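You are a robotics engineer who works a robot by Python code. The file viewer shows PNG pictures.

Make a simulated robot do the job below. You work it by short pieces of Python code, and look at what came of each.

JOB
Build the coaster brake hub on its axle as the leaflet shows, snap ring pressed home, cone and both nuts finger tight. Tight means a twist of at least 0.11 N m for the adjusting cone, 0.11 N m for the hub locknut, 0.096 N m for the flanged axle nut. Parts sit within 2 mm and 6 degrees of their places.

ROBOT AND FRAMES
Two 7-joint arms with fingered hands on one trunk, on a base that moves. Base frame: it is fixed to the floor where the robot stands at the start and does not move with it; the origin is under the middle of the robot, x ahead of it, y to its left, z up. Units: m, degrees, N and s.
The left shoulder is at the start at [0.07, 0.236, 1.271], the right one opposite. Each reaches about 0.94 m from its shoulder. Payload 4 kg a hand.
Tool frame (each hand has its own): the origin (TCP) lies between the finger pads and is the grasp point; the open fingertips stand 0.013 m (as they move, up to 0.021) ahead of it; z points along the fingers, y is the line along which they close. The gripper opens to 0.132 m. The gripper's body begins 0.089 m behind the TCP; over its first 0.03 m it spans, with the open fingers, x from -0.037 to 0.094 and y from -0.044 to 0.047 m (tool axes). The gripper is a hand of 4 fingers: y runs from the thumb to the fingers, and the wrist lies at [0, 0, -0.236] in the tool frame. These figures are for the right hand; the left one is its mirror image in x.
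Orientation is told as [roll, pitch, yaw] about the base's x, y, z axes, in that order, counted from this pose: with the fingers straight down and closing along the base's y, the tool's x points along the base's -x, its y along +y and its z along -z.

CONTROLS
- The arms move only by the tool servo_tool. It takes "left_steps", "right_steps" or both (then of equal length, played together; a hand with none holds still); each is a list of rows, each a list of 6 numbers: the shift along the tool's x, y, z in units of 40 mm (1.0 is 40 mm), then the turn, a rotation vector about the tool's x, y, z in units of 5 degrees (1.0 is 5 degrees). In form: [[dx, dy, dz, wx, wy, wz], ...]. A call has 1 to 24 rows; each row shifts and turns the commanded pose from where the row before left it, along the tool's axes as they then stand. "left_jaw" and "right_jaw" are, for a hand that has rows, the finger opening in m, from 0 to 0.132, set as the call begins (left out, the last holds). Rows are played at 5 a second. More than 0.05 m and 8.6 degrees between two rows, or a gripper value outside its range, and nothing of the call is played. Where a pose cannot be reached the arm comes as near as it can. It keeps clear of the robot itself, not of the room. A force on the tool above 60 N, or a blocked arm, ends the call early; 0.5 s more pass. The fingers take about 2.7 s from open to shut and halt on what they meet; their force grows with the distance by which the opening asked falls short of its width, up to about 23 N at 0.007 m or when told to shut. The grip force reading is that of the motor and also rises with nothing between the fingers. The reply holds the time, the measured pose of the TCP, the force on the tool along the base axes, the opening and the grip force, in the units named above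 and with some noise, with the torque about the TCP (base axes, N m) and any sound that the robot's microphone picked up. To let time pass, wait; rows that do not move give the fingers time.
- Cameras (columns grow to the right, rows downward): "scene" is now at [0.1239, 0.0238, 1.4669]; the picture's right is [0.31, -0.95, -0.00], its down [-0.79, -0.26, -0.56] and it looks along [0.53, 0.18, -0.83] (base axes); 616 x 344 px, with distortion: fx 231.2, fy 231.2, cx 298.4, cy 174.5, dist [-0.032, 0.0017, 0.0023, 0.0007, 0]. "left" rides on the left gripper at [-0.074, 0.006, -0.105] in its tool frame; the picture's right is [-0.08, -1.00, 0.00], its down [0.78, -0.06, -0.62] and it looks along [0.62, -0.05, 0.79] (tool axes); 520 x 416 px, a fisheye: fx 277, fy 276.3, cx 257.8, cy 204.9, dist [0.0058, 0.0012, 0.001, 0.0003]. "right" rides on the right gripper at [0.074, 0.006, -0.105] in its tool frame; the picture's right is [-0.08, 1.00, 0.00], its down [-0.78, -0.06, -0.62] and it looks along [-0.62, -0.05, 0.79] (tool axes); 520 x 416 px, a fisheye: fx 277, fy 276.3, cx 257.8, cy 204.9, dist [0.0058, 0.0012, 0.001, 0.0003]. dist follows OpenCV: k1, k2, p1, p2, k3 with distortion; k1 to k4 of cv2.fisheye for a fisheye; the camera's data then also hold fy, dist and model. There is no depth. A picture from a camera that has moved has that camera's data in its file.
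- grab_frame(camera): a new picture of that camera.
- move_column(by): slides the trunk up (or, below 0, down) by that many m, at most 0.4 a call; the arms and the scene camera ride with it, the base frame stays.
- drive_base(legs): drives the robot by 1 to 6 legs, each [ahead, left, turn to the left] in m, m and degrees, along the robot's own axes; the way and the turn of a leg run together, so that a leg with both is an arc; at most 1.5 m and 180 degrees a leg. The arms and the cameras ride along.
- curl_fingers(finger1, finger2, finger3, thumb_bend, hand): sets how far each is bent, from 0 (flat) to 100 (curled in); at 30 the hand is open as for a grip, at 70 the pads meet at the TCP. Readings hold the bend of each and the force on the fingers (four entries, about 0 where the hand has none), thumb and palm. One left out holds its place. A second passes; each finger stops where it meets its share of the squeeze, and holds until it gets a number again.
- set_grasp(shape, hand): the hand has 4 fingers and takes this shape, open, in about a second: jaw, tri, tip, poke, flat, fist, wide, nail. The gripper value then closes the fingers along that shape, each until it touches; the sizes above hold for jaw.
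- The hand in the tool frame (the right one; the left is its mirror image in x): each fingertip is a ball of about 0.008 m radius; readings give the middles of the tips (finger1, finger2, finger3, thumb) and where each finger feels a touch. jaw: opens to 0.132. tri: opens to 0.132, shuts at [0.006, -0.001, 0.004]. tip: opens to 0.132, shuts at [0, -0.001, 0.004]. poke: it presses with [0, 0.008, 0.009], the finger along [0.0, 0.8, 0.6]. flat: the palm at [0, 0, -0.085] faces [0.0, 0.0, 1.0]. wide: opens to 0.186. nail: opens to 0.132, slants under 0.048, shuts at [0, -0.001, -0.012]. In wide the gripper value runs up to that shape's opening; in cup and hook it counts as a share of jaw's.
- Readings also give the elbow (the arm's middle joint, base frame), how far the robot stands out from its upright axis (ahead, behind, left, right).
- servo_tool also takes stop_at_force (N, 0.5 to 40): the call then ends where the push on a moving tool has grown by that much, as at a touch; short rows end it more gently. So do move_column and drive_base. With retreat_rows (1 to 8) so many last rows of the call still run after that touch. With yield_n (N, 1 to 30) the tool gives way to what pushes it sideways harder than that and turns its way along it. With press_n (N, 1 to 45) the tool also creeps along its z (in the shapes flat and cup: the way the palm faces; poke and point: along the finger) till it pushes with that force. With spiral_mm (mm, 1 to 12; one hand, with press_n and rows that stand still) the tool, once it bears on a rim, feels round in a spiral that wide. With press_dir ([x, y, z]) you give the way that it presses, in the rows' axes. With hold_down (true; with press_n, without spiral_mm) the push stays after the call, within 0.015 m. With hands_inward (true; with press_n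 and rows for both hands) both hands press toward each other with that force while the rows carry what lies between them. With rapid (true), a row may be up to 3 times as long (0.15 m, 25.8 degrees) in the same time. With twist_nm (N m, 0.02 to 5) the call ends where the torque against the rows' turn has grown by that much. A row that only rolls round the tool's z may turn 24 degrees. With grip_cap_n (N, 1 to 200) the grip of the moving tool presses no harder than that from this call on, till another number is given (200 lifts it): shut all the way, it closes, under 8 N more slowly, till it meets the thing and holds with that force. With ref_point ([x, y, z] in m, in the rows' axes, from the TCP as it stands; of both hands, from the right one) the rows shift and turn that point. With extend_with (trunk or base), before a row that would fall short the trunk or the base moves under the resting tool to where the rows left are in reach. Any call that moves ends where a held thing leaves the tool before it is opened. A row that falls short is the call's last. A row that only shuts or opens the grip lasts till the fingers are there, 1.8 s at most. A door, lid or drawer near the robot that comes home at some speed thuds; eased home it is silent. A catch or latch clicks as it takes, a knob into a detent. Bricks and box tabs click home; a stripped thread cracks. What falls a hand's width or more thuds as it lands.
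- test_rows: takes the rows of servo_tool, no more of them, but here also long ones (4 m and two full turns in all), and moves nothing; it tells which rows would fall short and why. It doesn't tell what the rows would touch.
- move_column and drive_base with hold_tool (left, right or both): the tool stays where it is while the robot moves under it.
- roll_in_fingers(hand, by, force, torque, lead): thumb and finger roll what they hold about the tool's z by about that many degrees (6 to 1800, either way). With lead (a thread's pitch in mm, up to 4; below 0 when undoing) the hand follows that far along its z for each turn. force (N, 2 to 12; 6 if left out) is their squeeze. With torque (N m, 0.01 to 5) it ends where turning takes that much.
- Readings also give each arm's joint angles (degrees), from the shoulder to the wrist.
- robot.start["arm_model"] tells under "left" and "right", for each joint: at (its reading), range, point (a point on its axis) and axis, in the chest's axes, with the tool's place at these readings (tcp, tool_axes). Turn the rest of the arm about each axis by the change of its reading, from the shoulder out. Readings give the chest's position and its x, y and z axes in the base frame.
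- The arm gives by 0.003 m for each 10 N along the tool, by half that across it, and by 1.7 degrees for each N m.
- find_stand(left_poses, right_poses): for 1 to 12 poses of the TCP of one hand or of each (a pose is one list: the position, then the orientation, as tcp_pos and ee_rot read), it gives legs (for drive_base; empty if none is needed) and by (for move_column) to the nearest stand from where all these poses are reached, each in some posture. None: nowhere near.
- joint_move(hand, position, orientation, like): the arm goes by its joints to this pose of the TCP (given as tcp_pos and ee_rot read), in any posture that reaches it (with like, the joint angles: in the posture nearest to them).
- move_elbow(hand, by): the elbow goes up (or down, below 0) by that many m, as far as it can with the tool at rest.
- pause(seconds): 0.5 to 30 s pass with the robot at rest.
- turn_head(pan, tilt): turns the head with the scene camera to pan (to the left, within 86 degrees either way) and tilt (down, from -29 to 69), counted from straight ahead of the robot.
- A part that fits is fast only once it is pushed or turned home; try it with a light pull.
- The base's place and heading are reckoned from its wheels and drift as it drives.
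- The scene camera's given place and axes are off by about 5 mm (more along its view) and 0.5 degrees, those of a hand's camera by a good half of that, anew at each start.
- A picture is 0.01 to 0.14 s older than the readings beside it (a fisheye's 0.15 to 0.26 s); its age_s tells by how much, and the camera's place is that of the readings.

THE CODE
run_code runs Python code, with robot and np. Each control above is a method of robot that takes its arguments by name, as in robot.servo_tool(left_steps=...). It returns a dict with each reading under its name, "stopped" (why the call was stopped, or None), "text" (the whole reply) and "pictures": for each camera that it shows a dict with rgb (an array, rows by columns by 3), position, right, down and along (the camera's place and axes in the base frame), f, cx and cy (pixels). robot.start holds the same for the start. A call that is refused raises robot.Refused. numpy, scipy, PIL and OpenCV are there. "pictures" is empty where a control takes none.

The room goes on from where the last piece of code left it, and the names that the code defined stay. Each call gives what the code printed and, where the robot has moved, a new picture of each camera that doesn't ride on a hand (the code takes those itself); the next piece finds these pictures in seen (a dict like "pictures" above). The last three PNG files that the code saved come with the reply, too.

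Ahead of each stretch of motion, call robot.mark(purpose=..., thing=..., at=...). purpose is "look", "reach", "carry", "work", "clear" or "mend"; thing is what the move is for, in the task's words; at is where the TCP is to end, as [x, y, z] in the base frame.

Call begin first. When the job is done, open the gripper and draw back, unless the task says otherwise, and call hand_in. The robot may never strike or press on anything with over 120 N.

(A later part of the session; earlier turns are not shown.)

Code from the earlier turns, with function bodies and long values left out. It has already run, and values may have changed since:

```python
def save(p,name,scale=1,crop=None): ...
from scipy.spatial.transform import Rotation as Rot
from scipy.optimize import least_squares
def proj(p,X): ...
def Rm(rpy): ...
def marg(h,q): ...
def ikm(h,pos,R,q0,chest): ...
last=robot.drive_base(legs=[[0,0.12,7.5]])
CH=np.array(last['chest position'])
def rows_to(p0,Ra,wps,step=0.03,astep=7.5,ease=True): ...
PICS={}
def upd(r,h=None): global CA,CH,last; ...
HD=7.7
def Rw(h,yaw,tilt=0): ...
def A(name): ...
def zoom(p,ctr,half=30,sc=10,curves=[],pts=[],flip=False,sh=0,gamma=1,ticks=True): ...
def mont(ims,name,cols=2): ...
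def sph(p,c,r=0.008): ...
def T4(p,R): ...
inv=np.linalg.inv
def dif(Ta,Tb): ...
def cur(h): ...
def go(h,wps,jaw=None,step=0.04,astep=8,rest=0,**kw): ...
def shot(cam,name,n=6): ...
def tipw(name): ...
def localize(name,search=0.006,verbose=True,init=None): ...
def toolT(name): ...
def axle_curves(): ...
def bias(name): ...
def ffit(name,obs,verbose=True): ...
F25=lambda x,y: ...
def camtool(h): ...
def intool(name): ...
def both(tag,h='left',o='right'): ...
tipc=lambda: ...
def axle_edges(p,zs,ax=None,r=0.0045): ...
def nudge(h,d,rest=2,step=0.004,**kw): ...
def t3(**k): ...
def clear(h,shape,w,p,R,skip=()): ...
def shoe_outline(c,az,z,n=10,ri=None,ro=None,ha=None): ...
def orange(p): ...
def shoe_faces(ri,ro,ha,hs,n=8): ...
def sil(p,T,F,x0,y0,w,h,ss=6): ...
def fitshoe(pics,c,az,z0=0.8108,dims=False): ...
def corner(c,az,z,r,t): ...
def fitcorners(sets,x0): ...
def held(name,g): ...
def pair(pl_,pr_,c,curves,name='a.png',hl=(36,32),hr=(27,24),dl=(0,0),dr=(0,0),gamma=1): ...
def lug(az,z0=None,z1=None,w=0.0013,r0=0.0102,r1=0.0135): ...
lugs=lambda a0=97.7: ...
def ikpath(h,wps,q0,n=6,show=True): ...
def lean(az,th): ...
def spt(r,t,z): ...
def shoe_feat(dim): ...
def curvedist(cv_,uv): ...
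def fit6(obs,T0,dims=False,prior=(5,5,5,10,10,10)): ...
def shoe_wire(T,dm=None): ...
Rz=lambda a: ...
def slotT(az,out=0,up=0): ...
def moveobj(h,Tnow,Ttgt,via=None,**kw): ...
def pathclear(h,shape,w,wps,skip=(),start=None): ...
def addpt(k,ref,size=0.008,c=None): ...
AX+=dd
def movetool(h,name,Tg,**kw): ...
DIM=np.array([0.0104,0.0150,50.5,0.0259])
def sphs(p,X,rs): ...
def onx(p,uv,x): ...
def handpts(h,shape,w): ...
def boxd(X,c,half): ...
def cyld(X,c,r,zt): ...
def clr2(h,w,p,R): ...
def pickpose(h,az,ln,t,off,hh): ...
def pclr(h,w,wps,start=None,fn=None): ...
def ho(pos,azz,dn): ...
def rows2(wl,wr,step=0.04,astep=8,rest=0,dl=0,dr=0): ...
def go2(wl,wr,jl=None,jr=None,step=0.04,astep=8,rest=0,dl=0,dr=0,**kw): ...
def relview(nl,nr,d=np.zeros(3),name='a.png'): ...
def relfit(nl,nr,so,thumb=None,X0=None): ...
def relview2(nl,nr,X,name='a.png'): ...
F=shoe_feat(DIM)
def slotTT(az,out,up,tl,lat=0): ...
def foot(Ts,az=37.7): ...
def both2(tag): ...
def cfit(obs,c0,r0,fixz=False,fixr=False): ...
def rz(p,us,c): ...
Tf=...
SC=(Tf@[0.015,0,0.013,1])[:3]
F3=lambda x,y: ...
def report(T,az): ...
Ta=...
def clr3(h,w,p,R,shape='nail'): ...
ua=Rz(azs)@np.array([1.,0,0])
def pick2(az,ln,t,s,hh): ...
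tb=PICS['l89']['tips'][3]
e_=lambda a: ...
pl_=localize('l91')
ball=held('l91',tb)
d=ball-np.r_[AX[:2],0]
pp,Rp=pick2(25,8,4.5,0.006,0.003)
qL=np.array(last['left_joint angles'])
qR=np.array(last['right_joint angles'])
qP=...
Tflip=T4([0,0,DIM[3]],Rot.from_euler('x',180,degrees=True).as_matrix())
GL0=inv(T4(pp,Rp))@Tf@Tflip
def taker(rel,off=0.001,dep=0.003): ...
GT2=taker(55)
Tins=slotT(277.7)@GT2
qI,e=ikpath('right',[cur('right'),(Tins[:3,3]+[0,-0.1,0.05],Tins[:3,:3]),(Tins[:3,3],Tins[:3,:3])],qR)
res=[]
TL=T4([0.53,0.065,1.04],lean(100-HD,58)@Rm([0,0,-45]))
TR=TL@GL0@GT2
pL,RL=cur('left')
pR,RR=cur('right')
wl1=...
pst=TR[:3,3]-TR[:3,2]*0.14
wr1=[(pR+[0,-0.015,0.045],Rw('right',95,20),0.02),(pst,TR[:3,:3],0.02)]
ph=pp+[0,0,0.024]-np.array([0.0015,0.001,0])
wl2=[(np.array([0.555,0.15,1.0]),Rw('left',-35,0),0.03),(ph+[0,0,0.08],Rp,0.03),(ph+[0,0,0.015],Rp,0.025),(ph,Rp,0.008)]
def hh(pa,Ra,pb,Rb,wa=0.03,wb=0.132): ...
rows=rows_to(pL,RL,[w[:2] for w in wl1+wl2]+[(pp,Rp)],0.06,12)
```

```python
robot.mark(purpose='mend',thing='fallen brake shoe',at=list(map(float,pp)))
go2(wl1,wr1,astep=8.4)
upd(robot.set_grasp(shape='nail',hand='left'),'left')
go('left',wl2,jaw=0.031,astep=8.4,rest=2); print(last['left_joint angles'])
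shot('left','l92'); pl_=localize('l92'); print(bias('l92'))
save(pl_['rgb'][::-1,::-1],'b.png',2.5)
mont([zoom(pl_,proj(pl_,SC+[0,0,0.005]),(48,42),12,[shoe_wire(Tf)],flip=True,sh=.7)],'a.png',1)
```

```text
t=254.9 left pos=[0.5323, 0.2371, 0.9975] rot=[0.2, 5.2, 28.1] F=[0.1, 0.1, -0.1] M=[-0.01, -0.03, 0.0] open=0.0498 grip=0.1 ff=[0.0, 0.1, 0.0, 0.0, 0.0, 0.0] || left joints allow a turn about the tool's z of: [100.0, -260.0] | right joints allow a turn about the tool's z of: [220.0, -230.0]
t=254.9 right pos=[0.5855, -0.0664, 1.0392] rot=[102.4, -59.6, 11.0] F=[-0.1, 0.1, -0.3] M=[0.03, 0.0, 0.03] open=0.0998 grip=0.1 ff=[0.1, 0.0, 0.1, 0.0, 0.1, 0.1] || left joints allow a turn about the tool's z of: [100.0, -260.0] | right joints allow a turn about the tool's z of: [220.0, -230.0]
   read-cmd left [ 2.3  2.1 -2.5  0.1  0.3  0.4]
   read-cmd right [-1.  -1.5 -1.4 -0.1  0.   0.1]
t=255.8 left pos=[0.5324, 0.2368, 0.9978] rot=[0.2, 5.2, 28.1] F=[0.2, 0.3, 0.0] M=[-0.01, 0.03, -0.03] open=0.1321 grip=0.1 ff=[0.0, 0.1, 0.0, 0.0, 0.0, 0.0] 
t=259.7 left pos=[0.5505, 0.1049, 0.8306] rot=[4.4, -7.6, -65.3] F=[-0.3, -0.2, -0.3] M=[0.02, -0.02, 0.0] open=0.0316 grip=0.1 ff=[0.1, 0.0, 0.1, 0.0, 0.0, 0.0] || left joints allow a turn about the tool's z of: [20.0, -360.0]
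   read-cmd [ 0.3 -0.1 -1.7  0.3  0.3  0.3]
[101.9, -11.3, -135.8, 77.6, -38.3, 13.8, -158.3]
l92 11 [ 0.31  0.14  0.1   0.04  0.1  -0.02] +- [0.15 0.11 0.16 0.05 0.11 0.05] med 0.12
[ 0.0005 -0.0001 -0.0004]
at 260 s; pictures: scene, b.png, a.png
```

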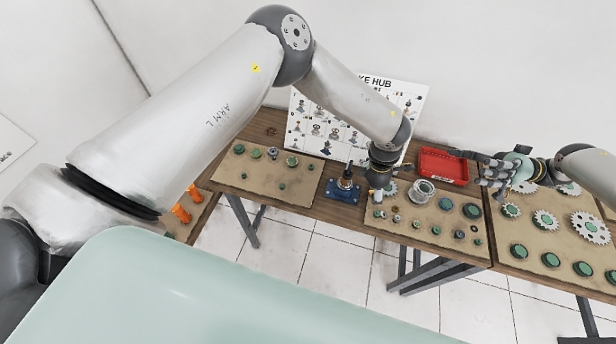

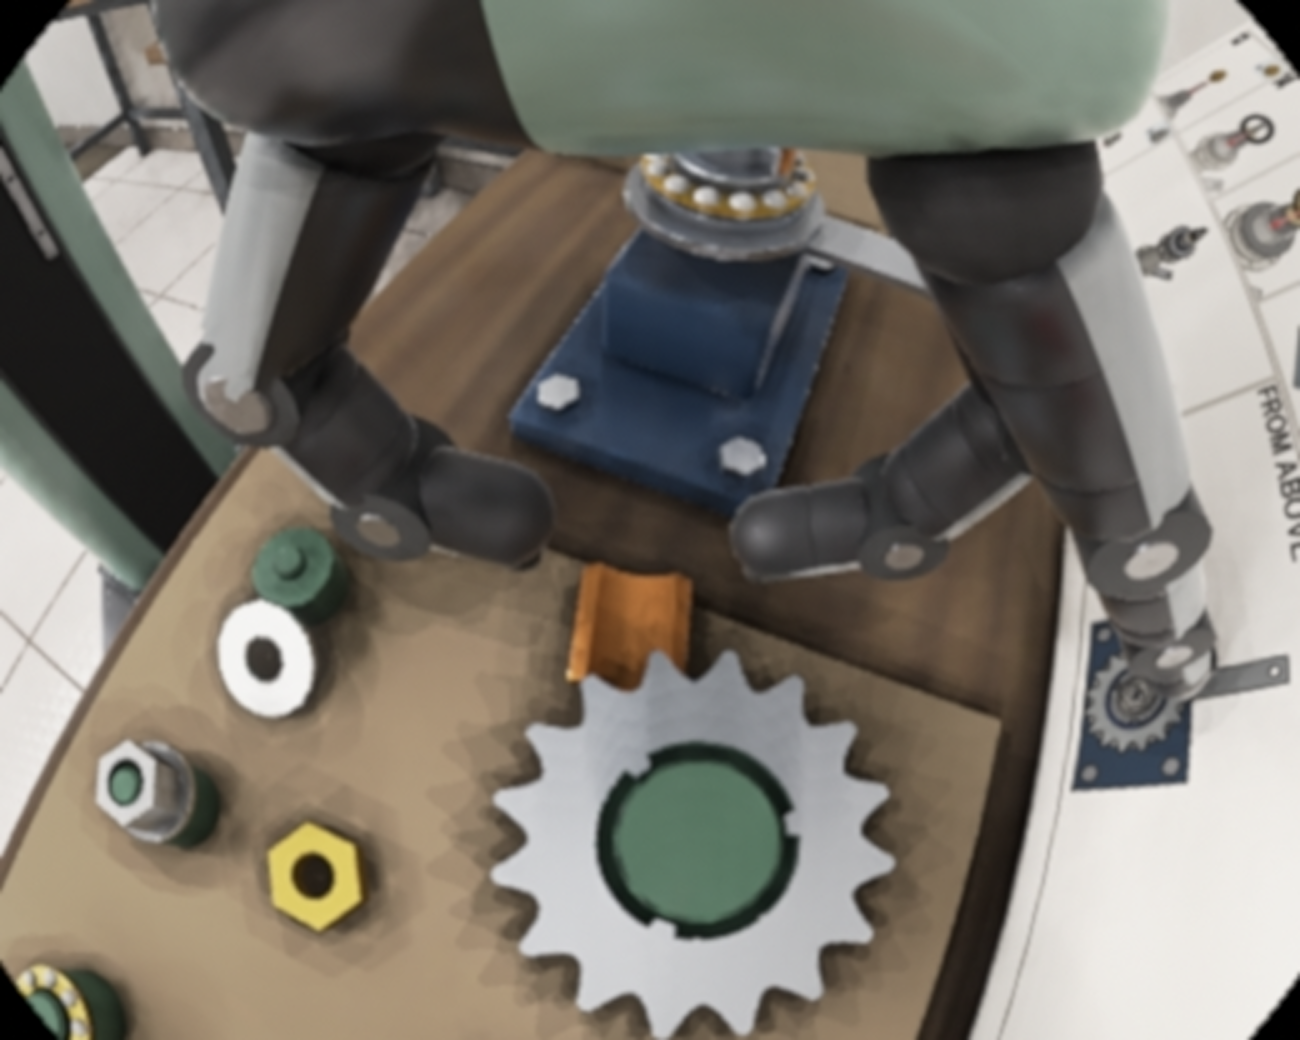

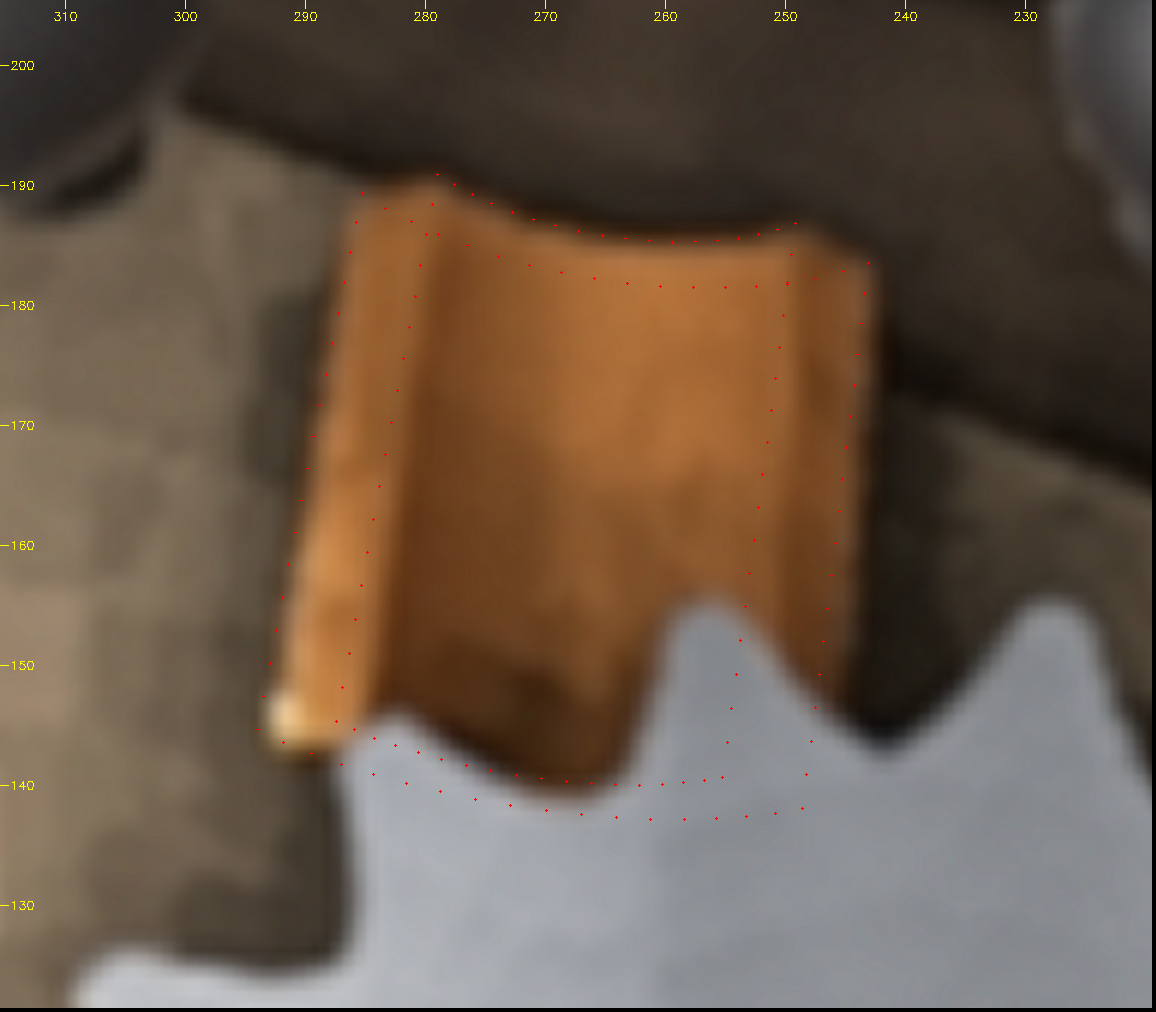

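```python
pp,Rp=pick2(25,8,4.5,0.0055,0.0042); pp=pp+e_(25)*0.0004
r=movetool('left','l92',T4(pp,Rp),via=[(0,0,0.006)],step=0.002,rest=2,stop_at_force=2)
print(r['stopped'],last.get('left_touch'),last.get('left_mean force'))
shot('left','l93'); pl_=localize('l93'); print(dif(toolT('l93'),T4(pp,Rp)).round(1))
mont([zoom(pl_,(265,185),(60,46),12,[shoe_wire(Tf)],flip=True,sh=.7,gamma=.8)],'a.png',1)
```

```text
t=261.8 left pos=[0.5524, 0.1075, 0.8076] rot=[4.2, -8.0, -65.4] F=[0.0, -0.4, 0.2] M=[0.01, 0.03, 0.02] open=0.0316 grip=0.1 ff=[0.0, 0.0, 0.1, 0.0, 0.1, 0.0] STOPPED: stopped in row 7 (left hand): the force on the tool changed by as much as was asked; the commanded pose now lies on the row's line, as far along as the tool got || left joints allow a turn about the tool's z of: [20.0, -360.0] | stopped in row 7 (left hand): the force on the tool changed by as much as was asked; the commanded pose now lies on the row's line, as far along as the tool got
stopped in row 7 (left hand): the force on the tool changed by as much as was asked; the commanded pose now lies on the row's line, as far along as the tool got None [-0.12, -0.23, 1.03]
l93 10 [-0.33 -0.54  0.33 -0.06 -0.12 -0.03] +- [0.11 0.11 0.14 0.05 0.1  0.05] med 0.14
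[-0.4 -0.3 -1.  -0.2  0.1  0.2]
at 262 s; pictures: scene, a.png
```

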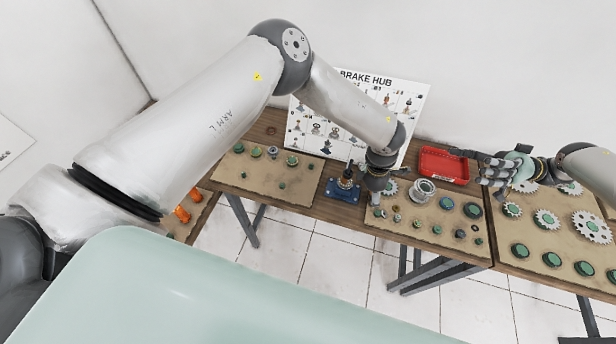

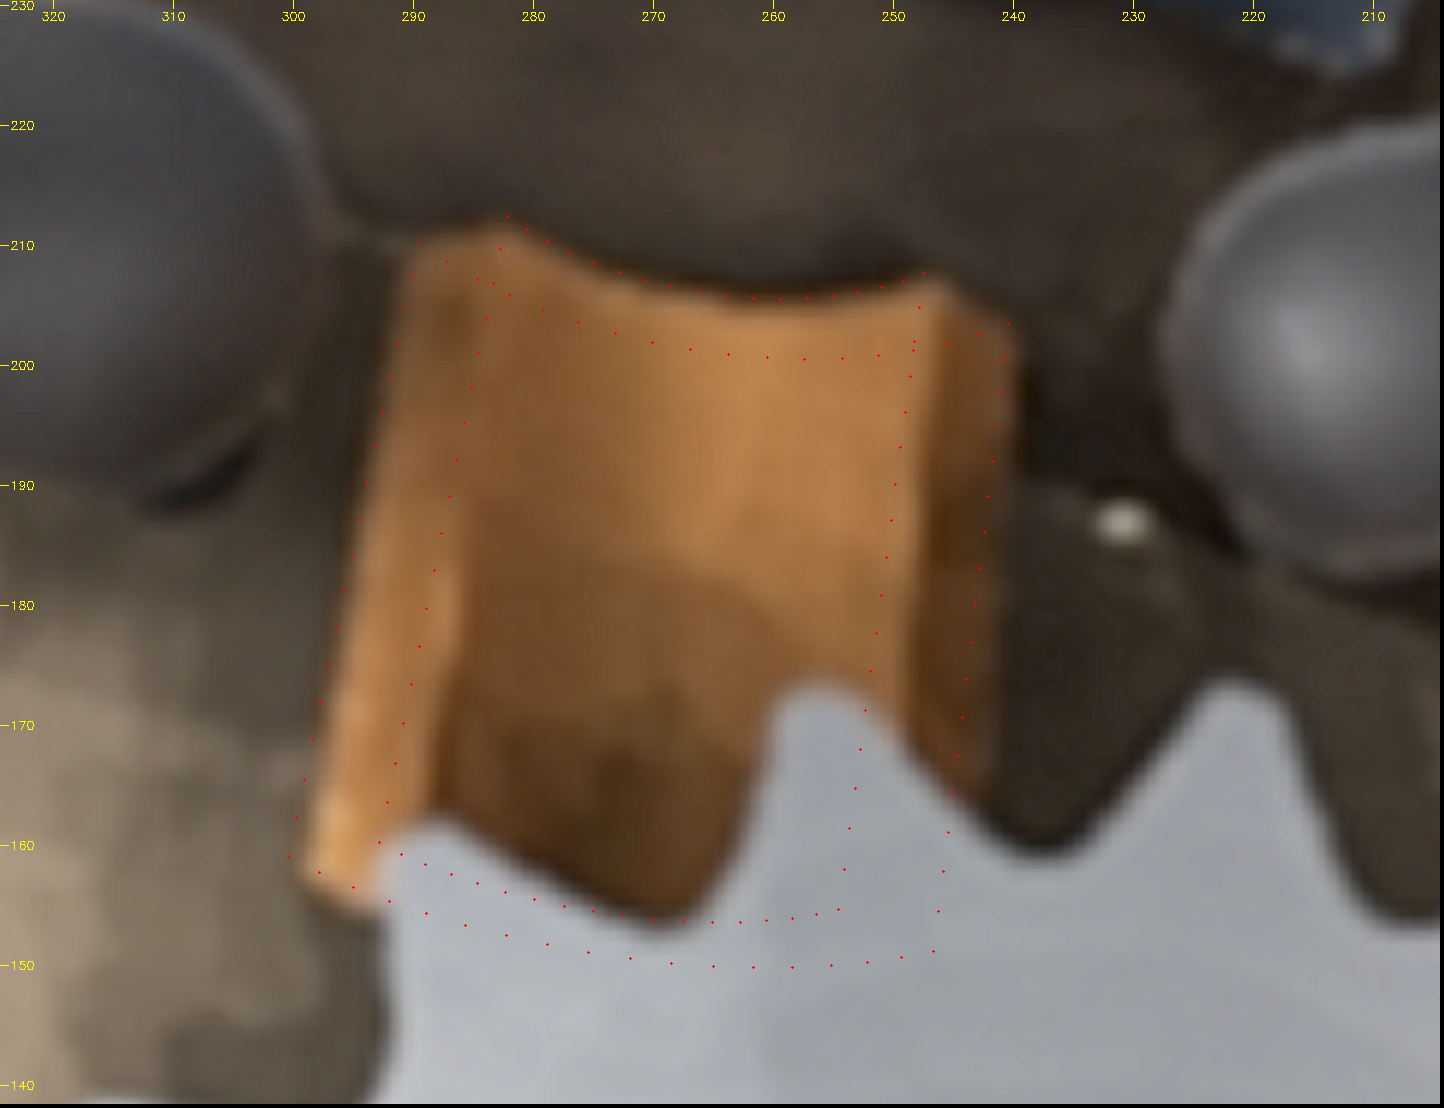

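```python
r=go('left',[],rest=4,jaw=0,grip_cap_n=5); print(last['left_fingertips'],last.get('left_touch'),last.get('left_mean force'))
q=shot('left','l94')
ok=last['left_finger forces'][1]>1.5 and last['left_opening']>0.012
if ok:
    p0,R_=cur('left')
    go('left',[(p0+[0,0,0.003],R_,0.003),(p0+ua*0.009+[0,0,0.006],R_,0.004),(p0+ua*0.010+[0,0,0.03],R_,0.008)],rest=1); print(last['left_fingertips'],last.get('left_touch'))
q2=shot('left','l95')
mont([zoom(x,(265,185),(44,44),10,flip=True,sh=.7,gamma=0.8) for x in (q,q2)],'a.png',2)
```

```text
t=263.9 left pos=[0.5527, 0.1063, 0.8103] rot=[4.3, -8.0, -65.4] F=[1.0, -0.7, 2.2] M=[0.01, 0.02, -0.01] open=0.0174 grip=5.3 ff=[0.0, 5.0, 0.0, 0.0, 4.5, 0.1] || left joints allow a turn about the tool's z of: [20.0, -360.0]
   read-cmd [ 0.3 -1.2  2.7  0.  -0.1  0. ]
[[-0.0225, 0.0882, -0.0017], [0.0002, 0.0153, -0.0107], [0.0228, 0.0836, 0.0009], [0.0002, -0.0196, -0.0139]] [None, [-0.0003, 0.0101, -0.0047], None, [-0.0015, -0.0132, -0.005]] [0.07, 0.04, 1.44]
t=266.0 left pos=[0.5483, 0.1154, 0.8375] rot=[4.3, -8.0, -65.4] F=[0.7, -1.1, 0.4] M=[0.01, 0.03, 0.01] open=0.0166 grip=5.3 ff=[0.0, 4.5, 0.0, 0.1, 3.9, 0.1] || left joints allow a turn about the tool's z of: [20.0, -360.0]
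   read-cmd [-0.3 -1.4 -0.1  0.  -0.1  0. ]
[[-0.0231, 0.0833, 0.0012], [0.0002, 0.0153, -0.0107], [0.0233, 0.0821, 0.0012], [0.0002, -0.0196, -0.0139]] [None, [0.0, 0.0103, -0.0056], None, [-0.0036, -0.013, -0.0047]]
at 266 s; pictures: scene, a.png
```

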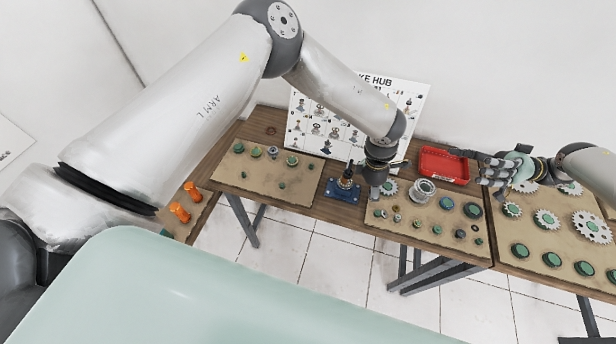

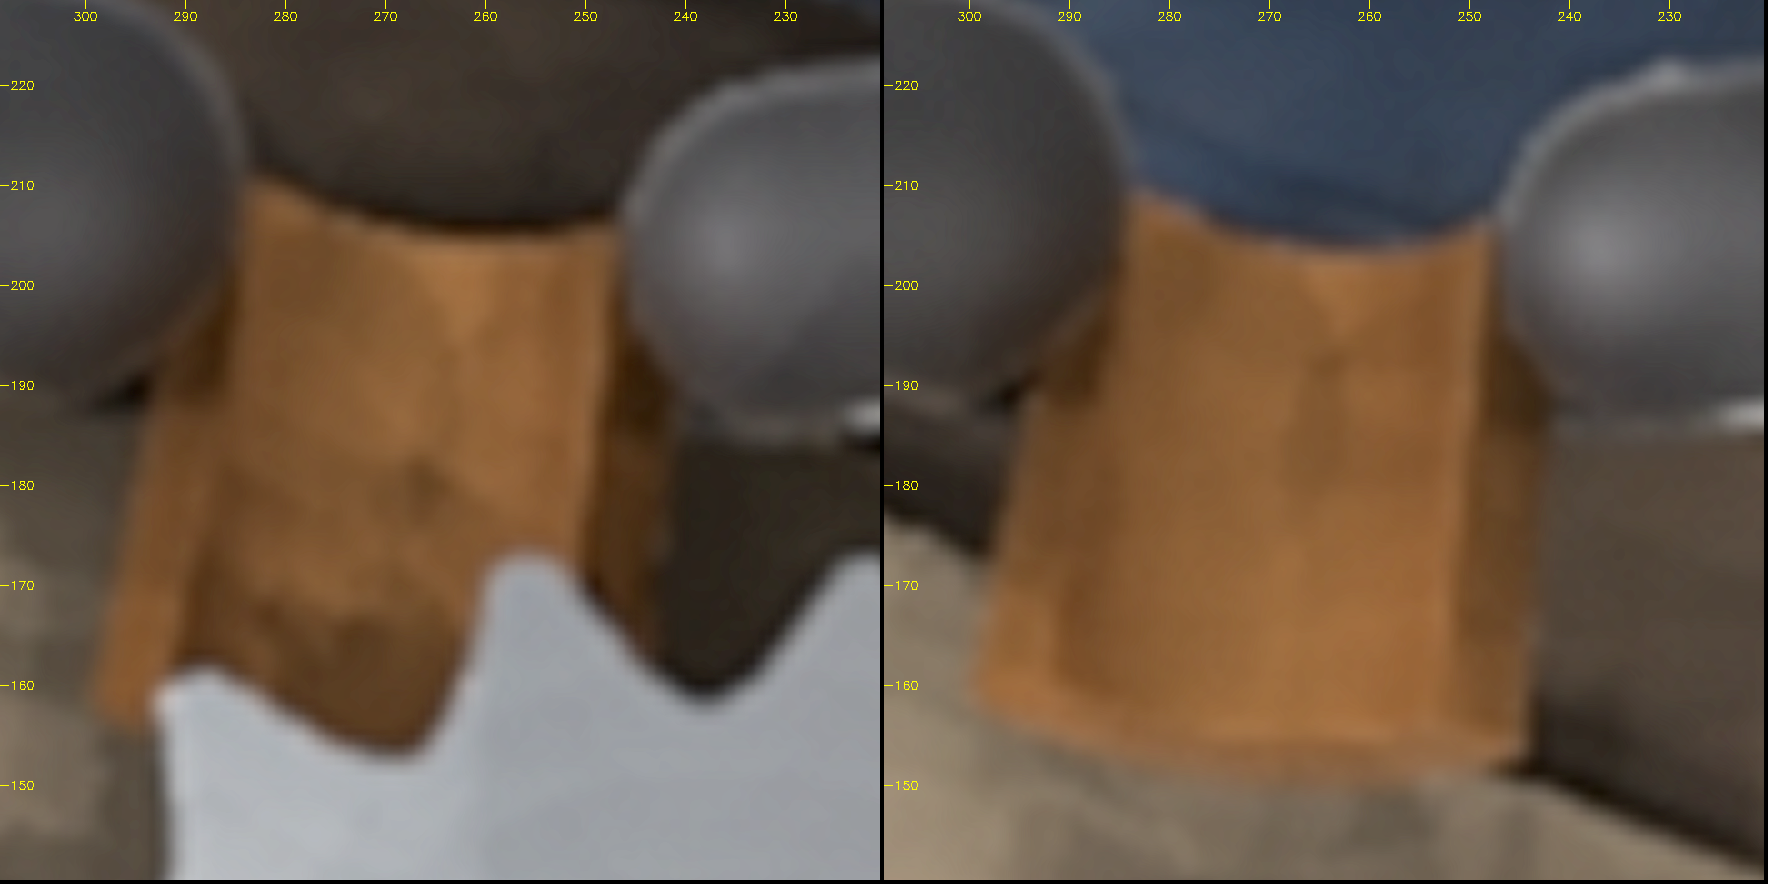

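```python
pt_=intool('l95'); G0=inv(toolT('l93'))@Tf@Tflip
GL,dm=fit6([(pt_,[('to-',(299.7,159)),('ti-',(291.5,161)),('to+',(244.3,153.3)),('ti+',(252.3,155.5)),('to',(270,150)),('ti',(270,155)),('bi-',(283.5,209.7)),('bi+',(247.7,206.7)),('bi',(263,203.5)),('vi+',(249.7,182)),('vo+',(242.3,180)),('vo-',(295,185))])],G0,prior=(1,2,1,4,4,6))
for k in ['bo+','bo-','to+','to-']: print(k,(GL[:3,:3]@F[k][0]+GL[:3,3]).round(4))
GT2=taker(55,0.0005,0.004); TR=TL@GL@GT2
pL,RL=cur('left'); pR,RR=cur('right')
Rmid=Rot.from_rotvec(0.3*Rot.from_matrix(TL[:3,:3]@RL.T).as_rotvec()).as_matrix()@RL
wl=[(pL+[0.002,-0.012,0.06],RL,0.025),(np.array([0.54,0.075,0.99]),Rmid,0.035),(TL[:3,3],TL[:3,:3],0.02)]
wr=[(TR[:3,3]-TR[:3,2]*0.03,TR[:3,:3],0.018)]
pclr('left',0.017,wl,fn=clr3); print(hh(TL[:3,3],TL[:3,:3],TR[:3,3],TR[:3,:3],0.017,0.03),[hh(w[0],w[1],pR,RR) for w in wl])
a_,b_=rows2(wl,wr,dr=8); print(len(a_),robot.test_rows(left_steps=a_,right_steps=b_)['text'][:200])
robot.mark(purpose='mend',thing='fallen brake shoe',at=list(map(float,TR[:3,3])))
upd(robot.set_grasp(shape='nail',hand='right'),'right')
go2(wl,wr,jr=0.031,dr=8,rest=2); print(last.get('left_touch'),last['left_joint angles'])
ql=shot('left','l96'); qr=shot('right','r96')
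def relview3(nl,nr,X,name='a.png',cl=(268,165),cr=(260,195),h=54):
    a,b=intool(nl),intool(nr); Xi=inv(X); tp=PICS[nr]['tips']; tl=PICS[nl]['tips']
    nl_=lambda tp:np.array([[x,y,-0.0038,1] for y,w in ((tp[3][1]+0.0057,.005),(tp[1][1]-0.0049,.004)) for x in np.linspace(-w,w,7)])
    tr=tp[[1,3]]@Xi[:3,:3].T+Xi[:3,3]; t2=tl[[1,3]]@X[:3,:3].T+X[:3,3]; S=X@GL; sc=int(440/h)
    mont([zoom(a,cl,h,sc,[shoe_wire(GL),sphs(a,tr,[0.0075,0.009]),(nl_(tp)@Xi.T)[:,:3]],flip=True,sh=.7,gamma=.6),zoom(b,cr,h,sc,[shoe_wire(S),sphs(b,t2,[0.0075,0.009]),nl_(tp)[:,:3]],flip=True,sh=.7,gamma=.6)],name)
X=inv(PICS['r96']['cmd'])@PICS['l96']['cmd']; relview3('l96','r96',X,cl=(268,150),cr=(260,175),h=62)
```

```text
fit [-0.53  0.31  0.63 -2.21 -7.1   0.13] rms px 0.48 sd [0.66 0.15 0.32 0.53 1.   1.61]
bo+ [ 0.0046  0.0099 -0.0051]
bo- [ 0.0047 -0.0132 -0.0064]
to+ [-0.0213  0.0098 -0.0048]
to- [-0.0212 -0.0133 -0.0062]
{'leaf': 23.6, 'arm': 15.1, 'axle': 15.4}
{}
{}
7.7 [92.8, 135.4, 146.8]
15 every row is in reach
left fingertips at the last pose, as now bent (base frame): [[0.607, 0.093, 1.016], [0.54, 0.08, 1.039], [0.577, 0.107, 0.985], [0.514, 0.067, 1.057]]
right fingertips at the las
t=266.9 right pos=[0.5863, -0.0655, 1.0383] rot=[102.4, -59.6, 11.0] F=[-0.2, 0.2, -0.3] M=[0.0, 0.0, -0.02] open=0.1308 grip=0.1 ff=[0.1, 0.0, 0.0, 0.0, 0.0, 0.0] 
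t=270.4 left pos=[0.5305, 0.0643, 1.0419] rot=[-42.8, -44.0, -26.9] F=[-0.5, 0.2, 0.1] M=[-0.03, -0.02, -0.04] open=0.0165 grip=4.8 ff=[0.0, 3.9, 0.0, 0.0, 3.9, 0.0] || left joints allow a turn about the tool's z of: [40.0, -350.0] | right joints allow a turn about the tool's z of: [250.0, -260.0]
t=270.4 right pos=[0.5492, 0.0387, 1.054] rot=[91.8, -59.0, 25.0] F=[-0.6, 0.3, 0.6] M=[0.0, 0.01, 0.03] open=0.0318 grip=0.1 ff=[0.0, 0.0, 0.0, 0.0, 0.1, 0.0] || left joints allow a turn about the tool's z of: [40.0, -350.0] | right joints allow a turn about the tool's z of: [250.0, -260.0]
   read-cmd left [ 0.5 -0.7  1.9 -0.2  0.1  0. ]
   read-cmd right [ 0.5 -0.1 -2.  -0.1  0.   0.1]
[None, [0.0017, 0.0091, -0.0049], None, [-0.0024, -0.0135, -0.005]] [97.9, 29.6, -111.5, 104.5, -13.5, 12.7, -150.3]
at 270 s; pictures: scene, a.png
```

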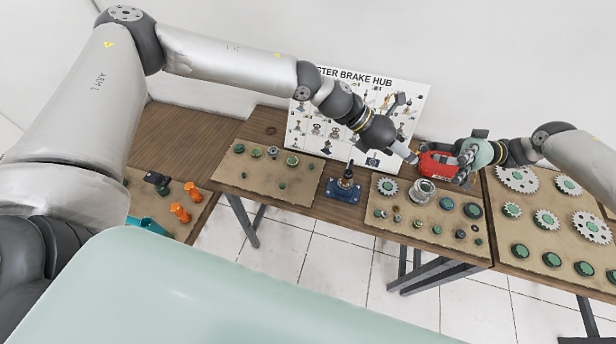

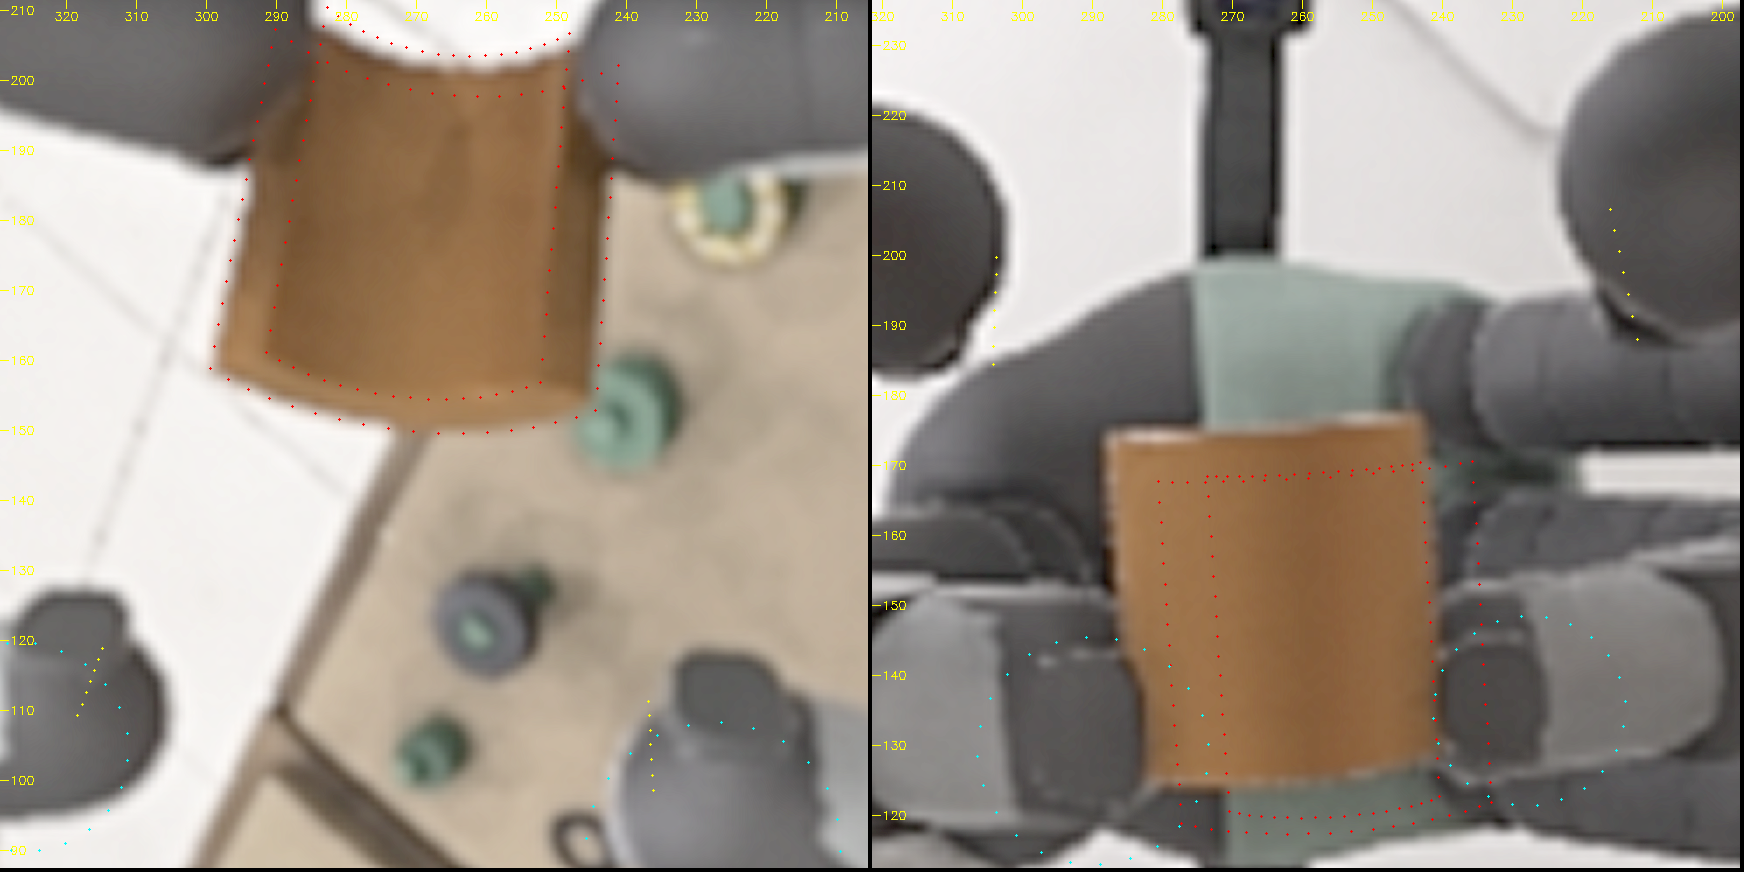

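```python
def relfit2(nl,nr,so,ball,X0):
    a,b=intool(nl),intool(nr); F=shoe_feat(DIM); tp=PICS[nr]['tips']
    def f(x):
        X=X0@T4([0,0,0],Rot.from_rotvec(np.radians(x[3:])).as_matrix()); X[:3,3]+=x[:3]*1e-3; S=X@GL; r=[]
        for k,uv in so:
            u=proj(b,F[k]@S[:3,:3].T+S[:3,3]); r+=list(u[0]-uv) if len(u)==1 else [curvedist(u,np.array(uv))]
        for i,rad,us in ball:
            cv_=proj(a,sph(a,(inv(X)@np.r_[tp[i],1])[:3],rad)); r+=[curvedist(np.r_[cv_[-1:],cv_,cv_[:1]],np.array(u,float))*.7 for u in us]
        f.X=X
        return np.r_[np.array(r)/0.5,x[:3]/4,x[3:]/0.7]
    s=least_squares(f,np.zeros(6)); f(s.x); print('rel',s.x.round(2),'res',(s.fun[:-6]*.5).round(1)); return f.X
X=relfit2('l96','r96',[('to-',(288,175)),('to+',(242.7,177.5)),('bo-',(282.5,125)),('bo+',(240.5,127.5)),('bo',(262,124)),('to',(265,175.7))],[(1,0.0072,[(305.3,110),(320,95.3),(309,99.5)]),(3,0.009,[(241.5,97),(236,109)])],X)
relview3('l96','r96',X,cl=(268,150),cr=(260,175),h=62,name='b.png')
C=T4(*cur('right')); Tg=C@X@GL@GT2; print(dif(Tg,TR).round(1)); Tg[:3,:3]=C[:3,:3]
go('right',[(Tg[:3,3]-Tg[:3,2]*0.015,Tg[:3,:3],0.008),(Tg[:3,3]-Tg[:3,2]*0.002,Tg[:3,:3],0.005)],rest=2)
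X=inv(T4(*cur('right')))@C@X
ql=shot('left','l97'); qr=shot('right','r97'); relview3('l97','r97',X,cl=(268,165),cr=(260,185),h=48)
```

```text
rel [-3.59  3.05 -1.08 -1.18 -0.18  0.2 ] res [-0.8 -0.8 -0.1 -0.4  1.1  0.3 -0.8  1.   0.4 -0.6  0.  -0.5 -0.4 -0.7 -0.6]
[-0.4 -1.5  4.7  0.7 -0.6  0.8]
t=271.9 right pos=[0.5357, 0.062, 1.059] rot=[91.8, -59.0, 25.0] F=[0.4, 0.2, 0.5] M=[0.0, -0.02, 0.05] open=0.0318 grip=0.0 ff=[0.1, 0.0, 0.0, 0.0, 0.1, 0.1] || right joints allow a turn about the tool's z of: [230.0, -240.0]
   read-cmd [-0.2 -0.4 -2.1 -0.1  0.   0.1]
at 272 s; pictures: scene, b.png, a.png
```

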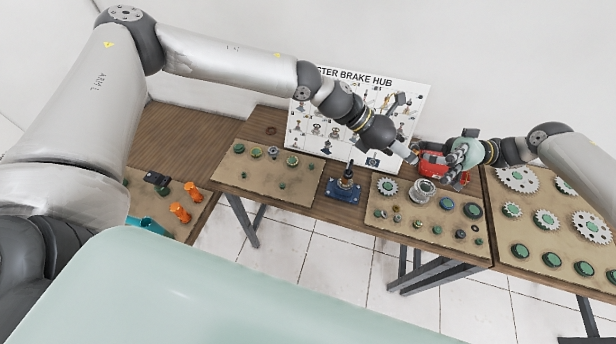

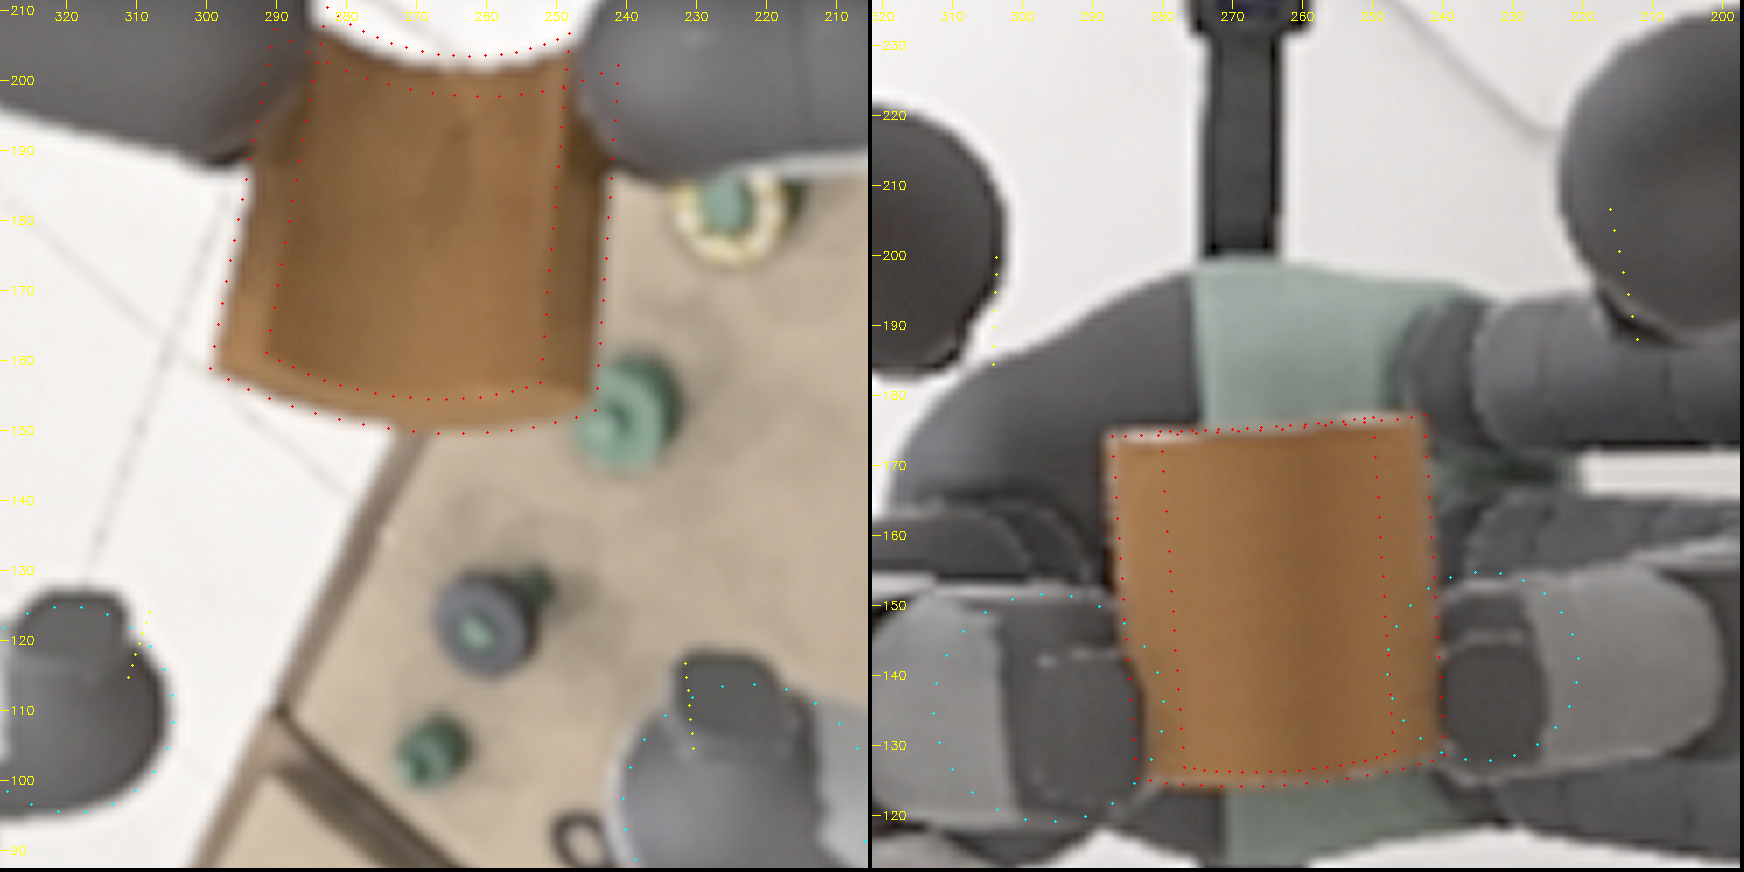

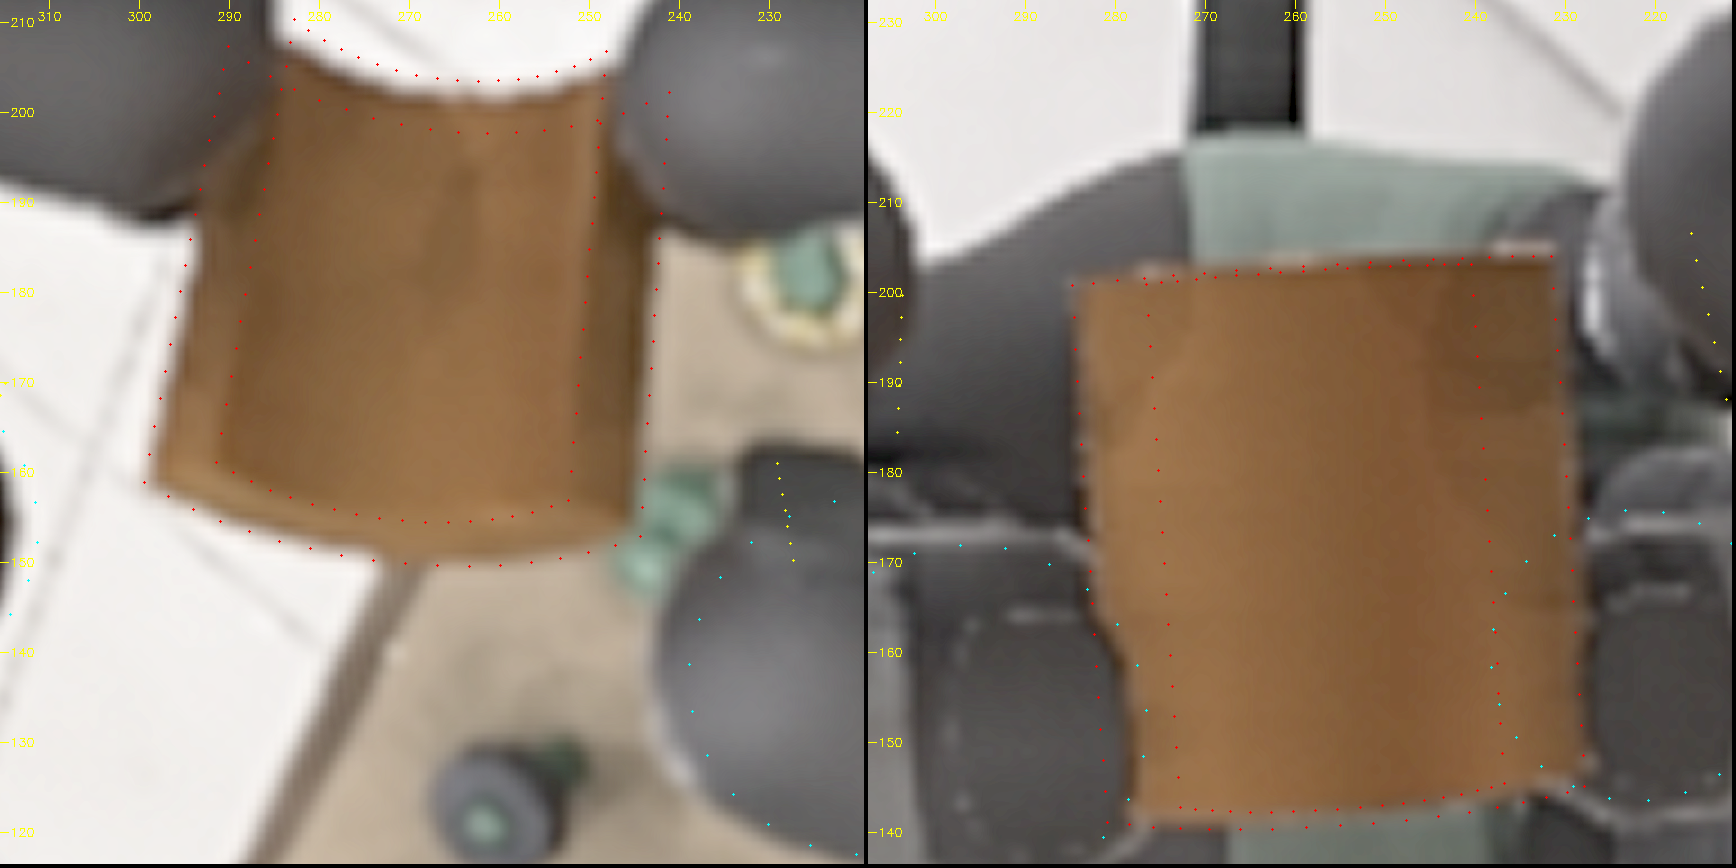

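```python
C=T4(*cur('right')); nudge('right',C[:3,2]*0.002-C[:3,0]*0.0003,rest=2,step=0.001)
X=inv(T4(*cur('right')))@C@X
ql=shot('left','l98'); qr=shot('right','r98'); relview3('l98','r98',X,cl=(272,160),cr=(260,185),h=62)
```

```text
t=273.1 right pos=[0.534, 0.0652, 1.059] rot=[91.8, -59.0, 24.9] F=[0.4, -0.2, 0.3] M=[0.01, -0.01, -0.03] open=0.0318 grip=0.0 ff=[0.1, 0.0, 0.1, 0.1, 0.0, 0.0] || right joints allow a turn about the tool's z of: [230.0, -240.0]
   read-cmd [-1.2  1.  -2.4 -0.1  0.  -0. ]
at 273 s; pictures: scene, a.png
```

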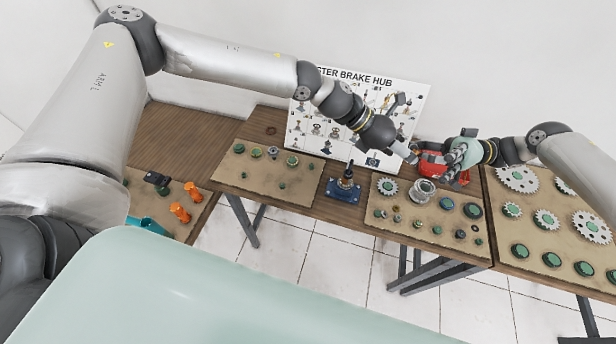

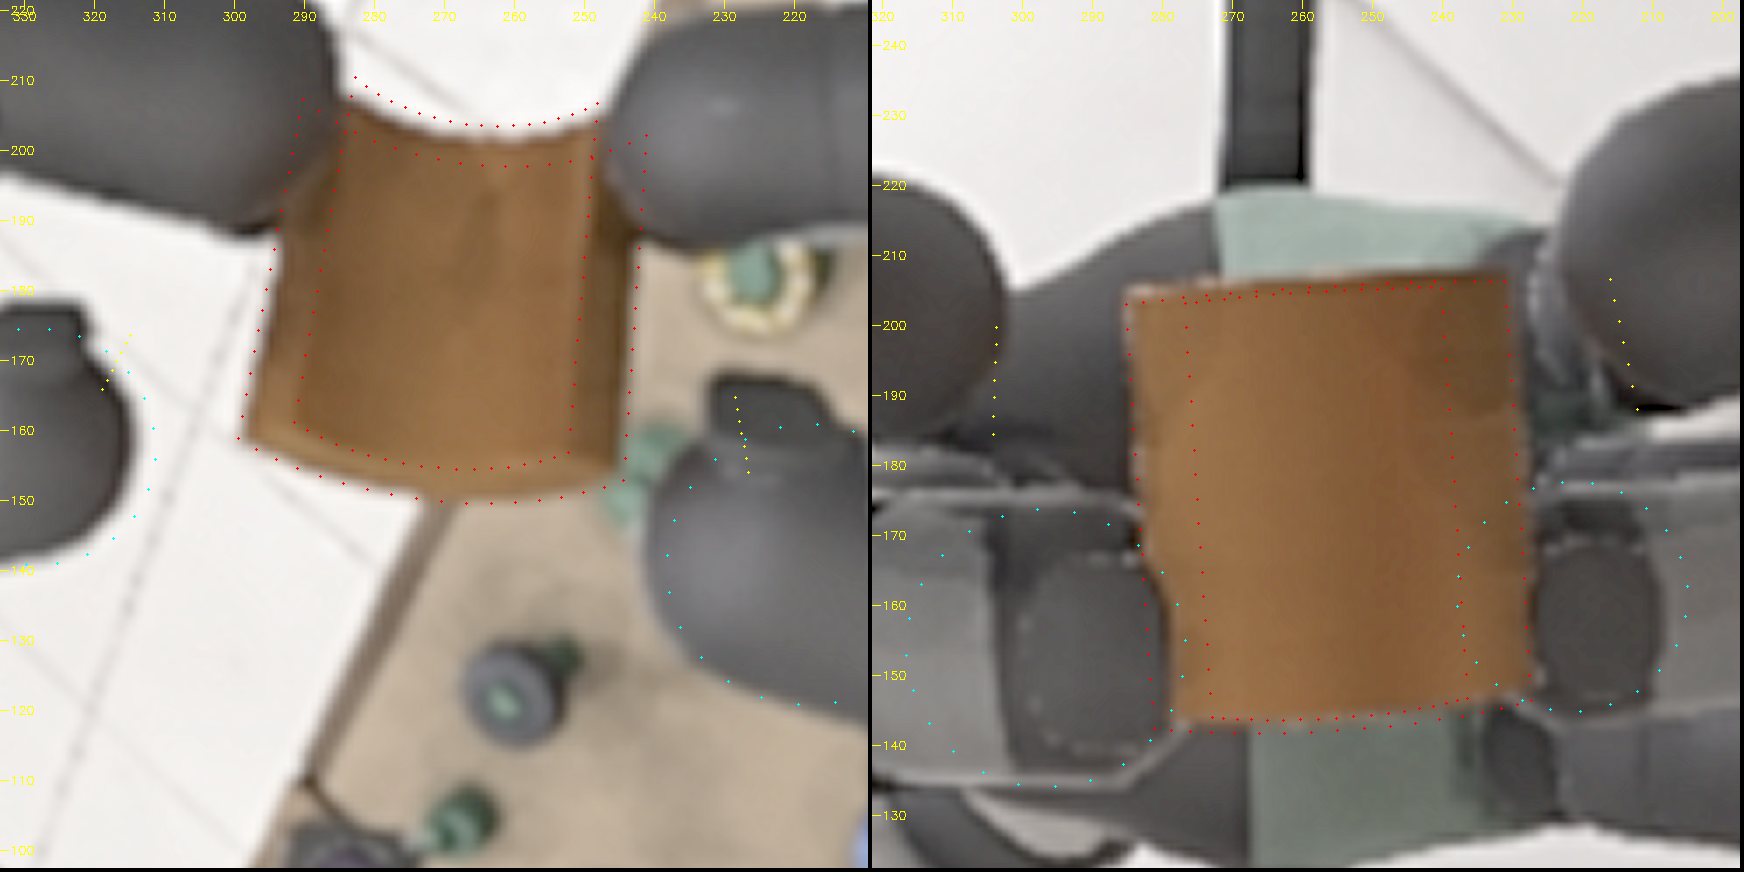

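```python
r=go('right',[],rest=4,jaw=0,grip_cap_n=5); print(last['right_fingertips'],last.get('right_touch'),last.get('right_mean force'),last.get('left_touch'),last['left_finger forces'])
ql=shot('left','l99'); qr=shot('right','r99'); relview3('l99','r99',X,cl=(268,170),cr=(260,180),h=48)
```

```text
t=275.0 right pos=[0.534, 0.065, 1.0588] rot=[91.8, -59.0, 24.9] F=[0.1, -0.2, 0.8] M=[0.0, 0.01, -0.02] open=0.0156 grip=3.2 ff=[0.0, 3.4, 0.0, 0.0, 3.0, 0.0] || right joints allow a turn about the tool's z of: [230.0, -240.0]
   read-cmd [-1.2  0.8 -2.6 -0.1  0.  -0. ]
[[0.0229, 0.0904, -0.0034], [-0.0006, 0.0136, -0.0115], [-0.0225, 0.0931, -0.0038], [0.0008, -0.0207, -0.012]] [None, [-0.0009, 0.0093, -0.0055], None, [0.0001, -0.0152, -0.0027]] [0.0, -0.15, -0.12] [None, [0.002, 0.0088, -0.0052], None, [-0.0003, -0.0134, -0.0048]] [0.1, 4.7, 0.0, 0.1, 4.4, 0.0]
at 275 s; pictures: scene, a.png
```

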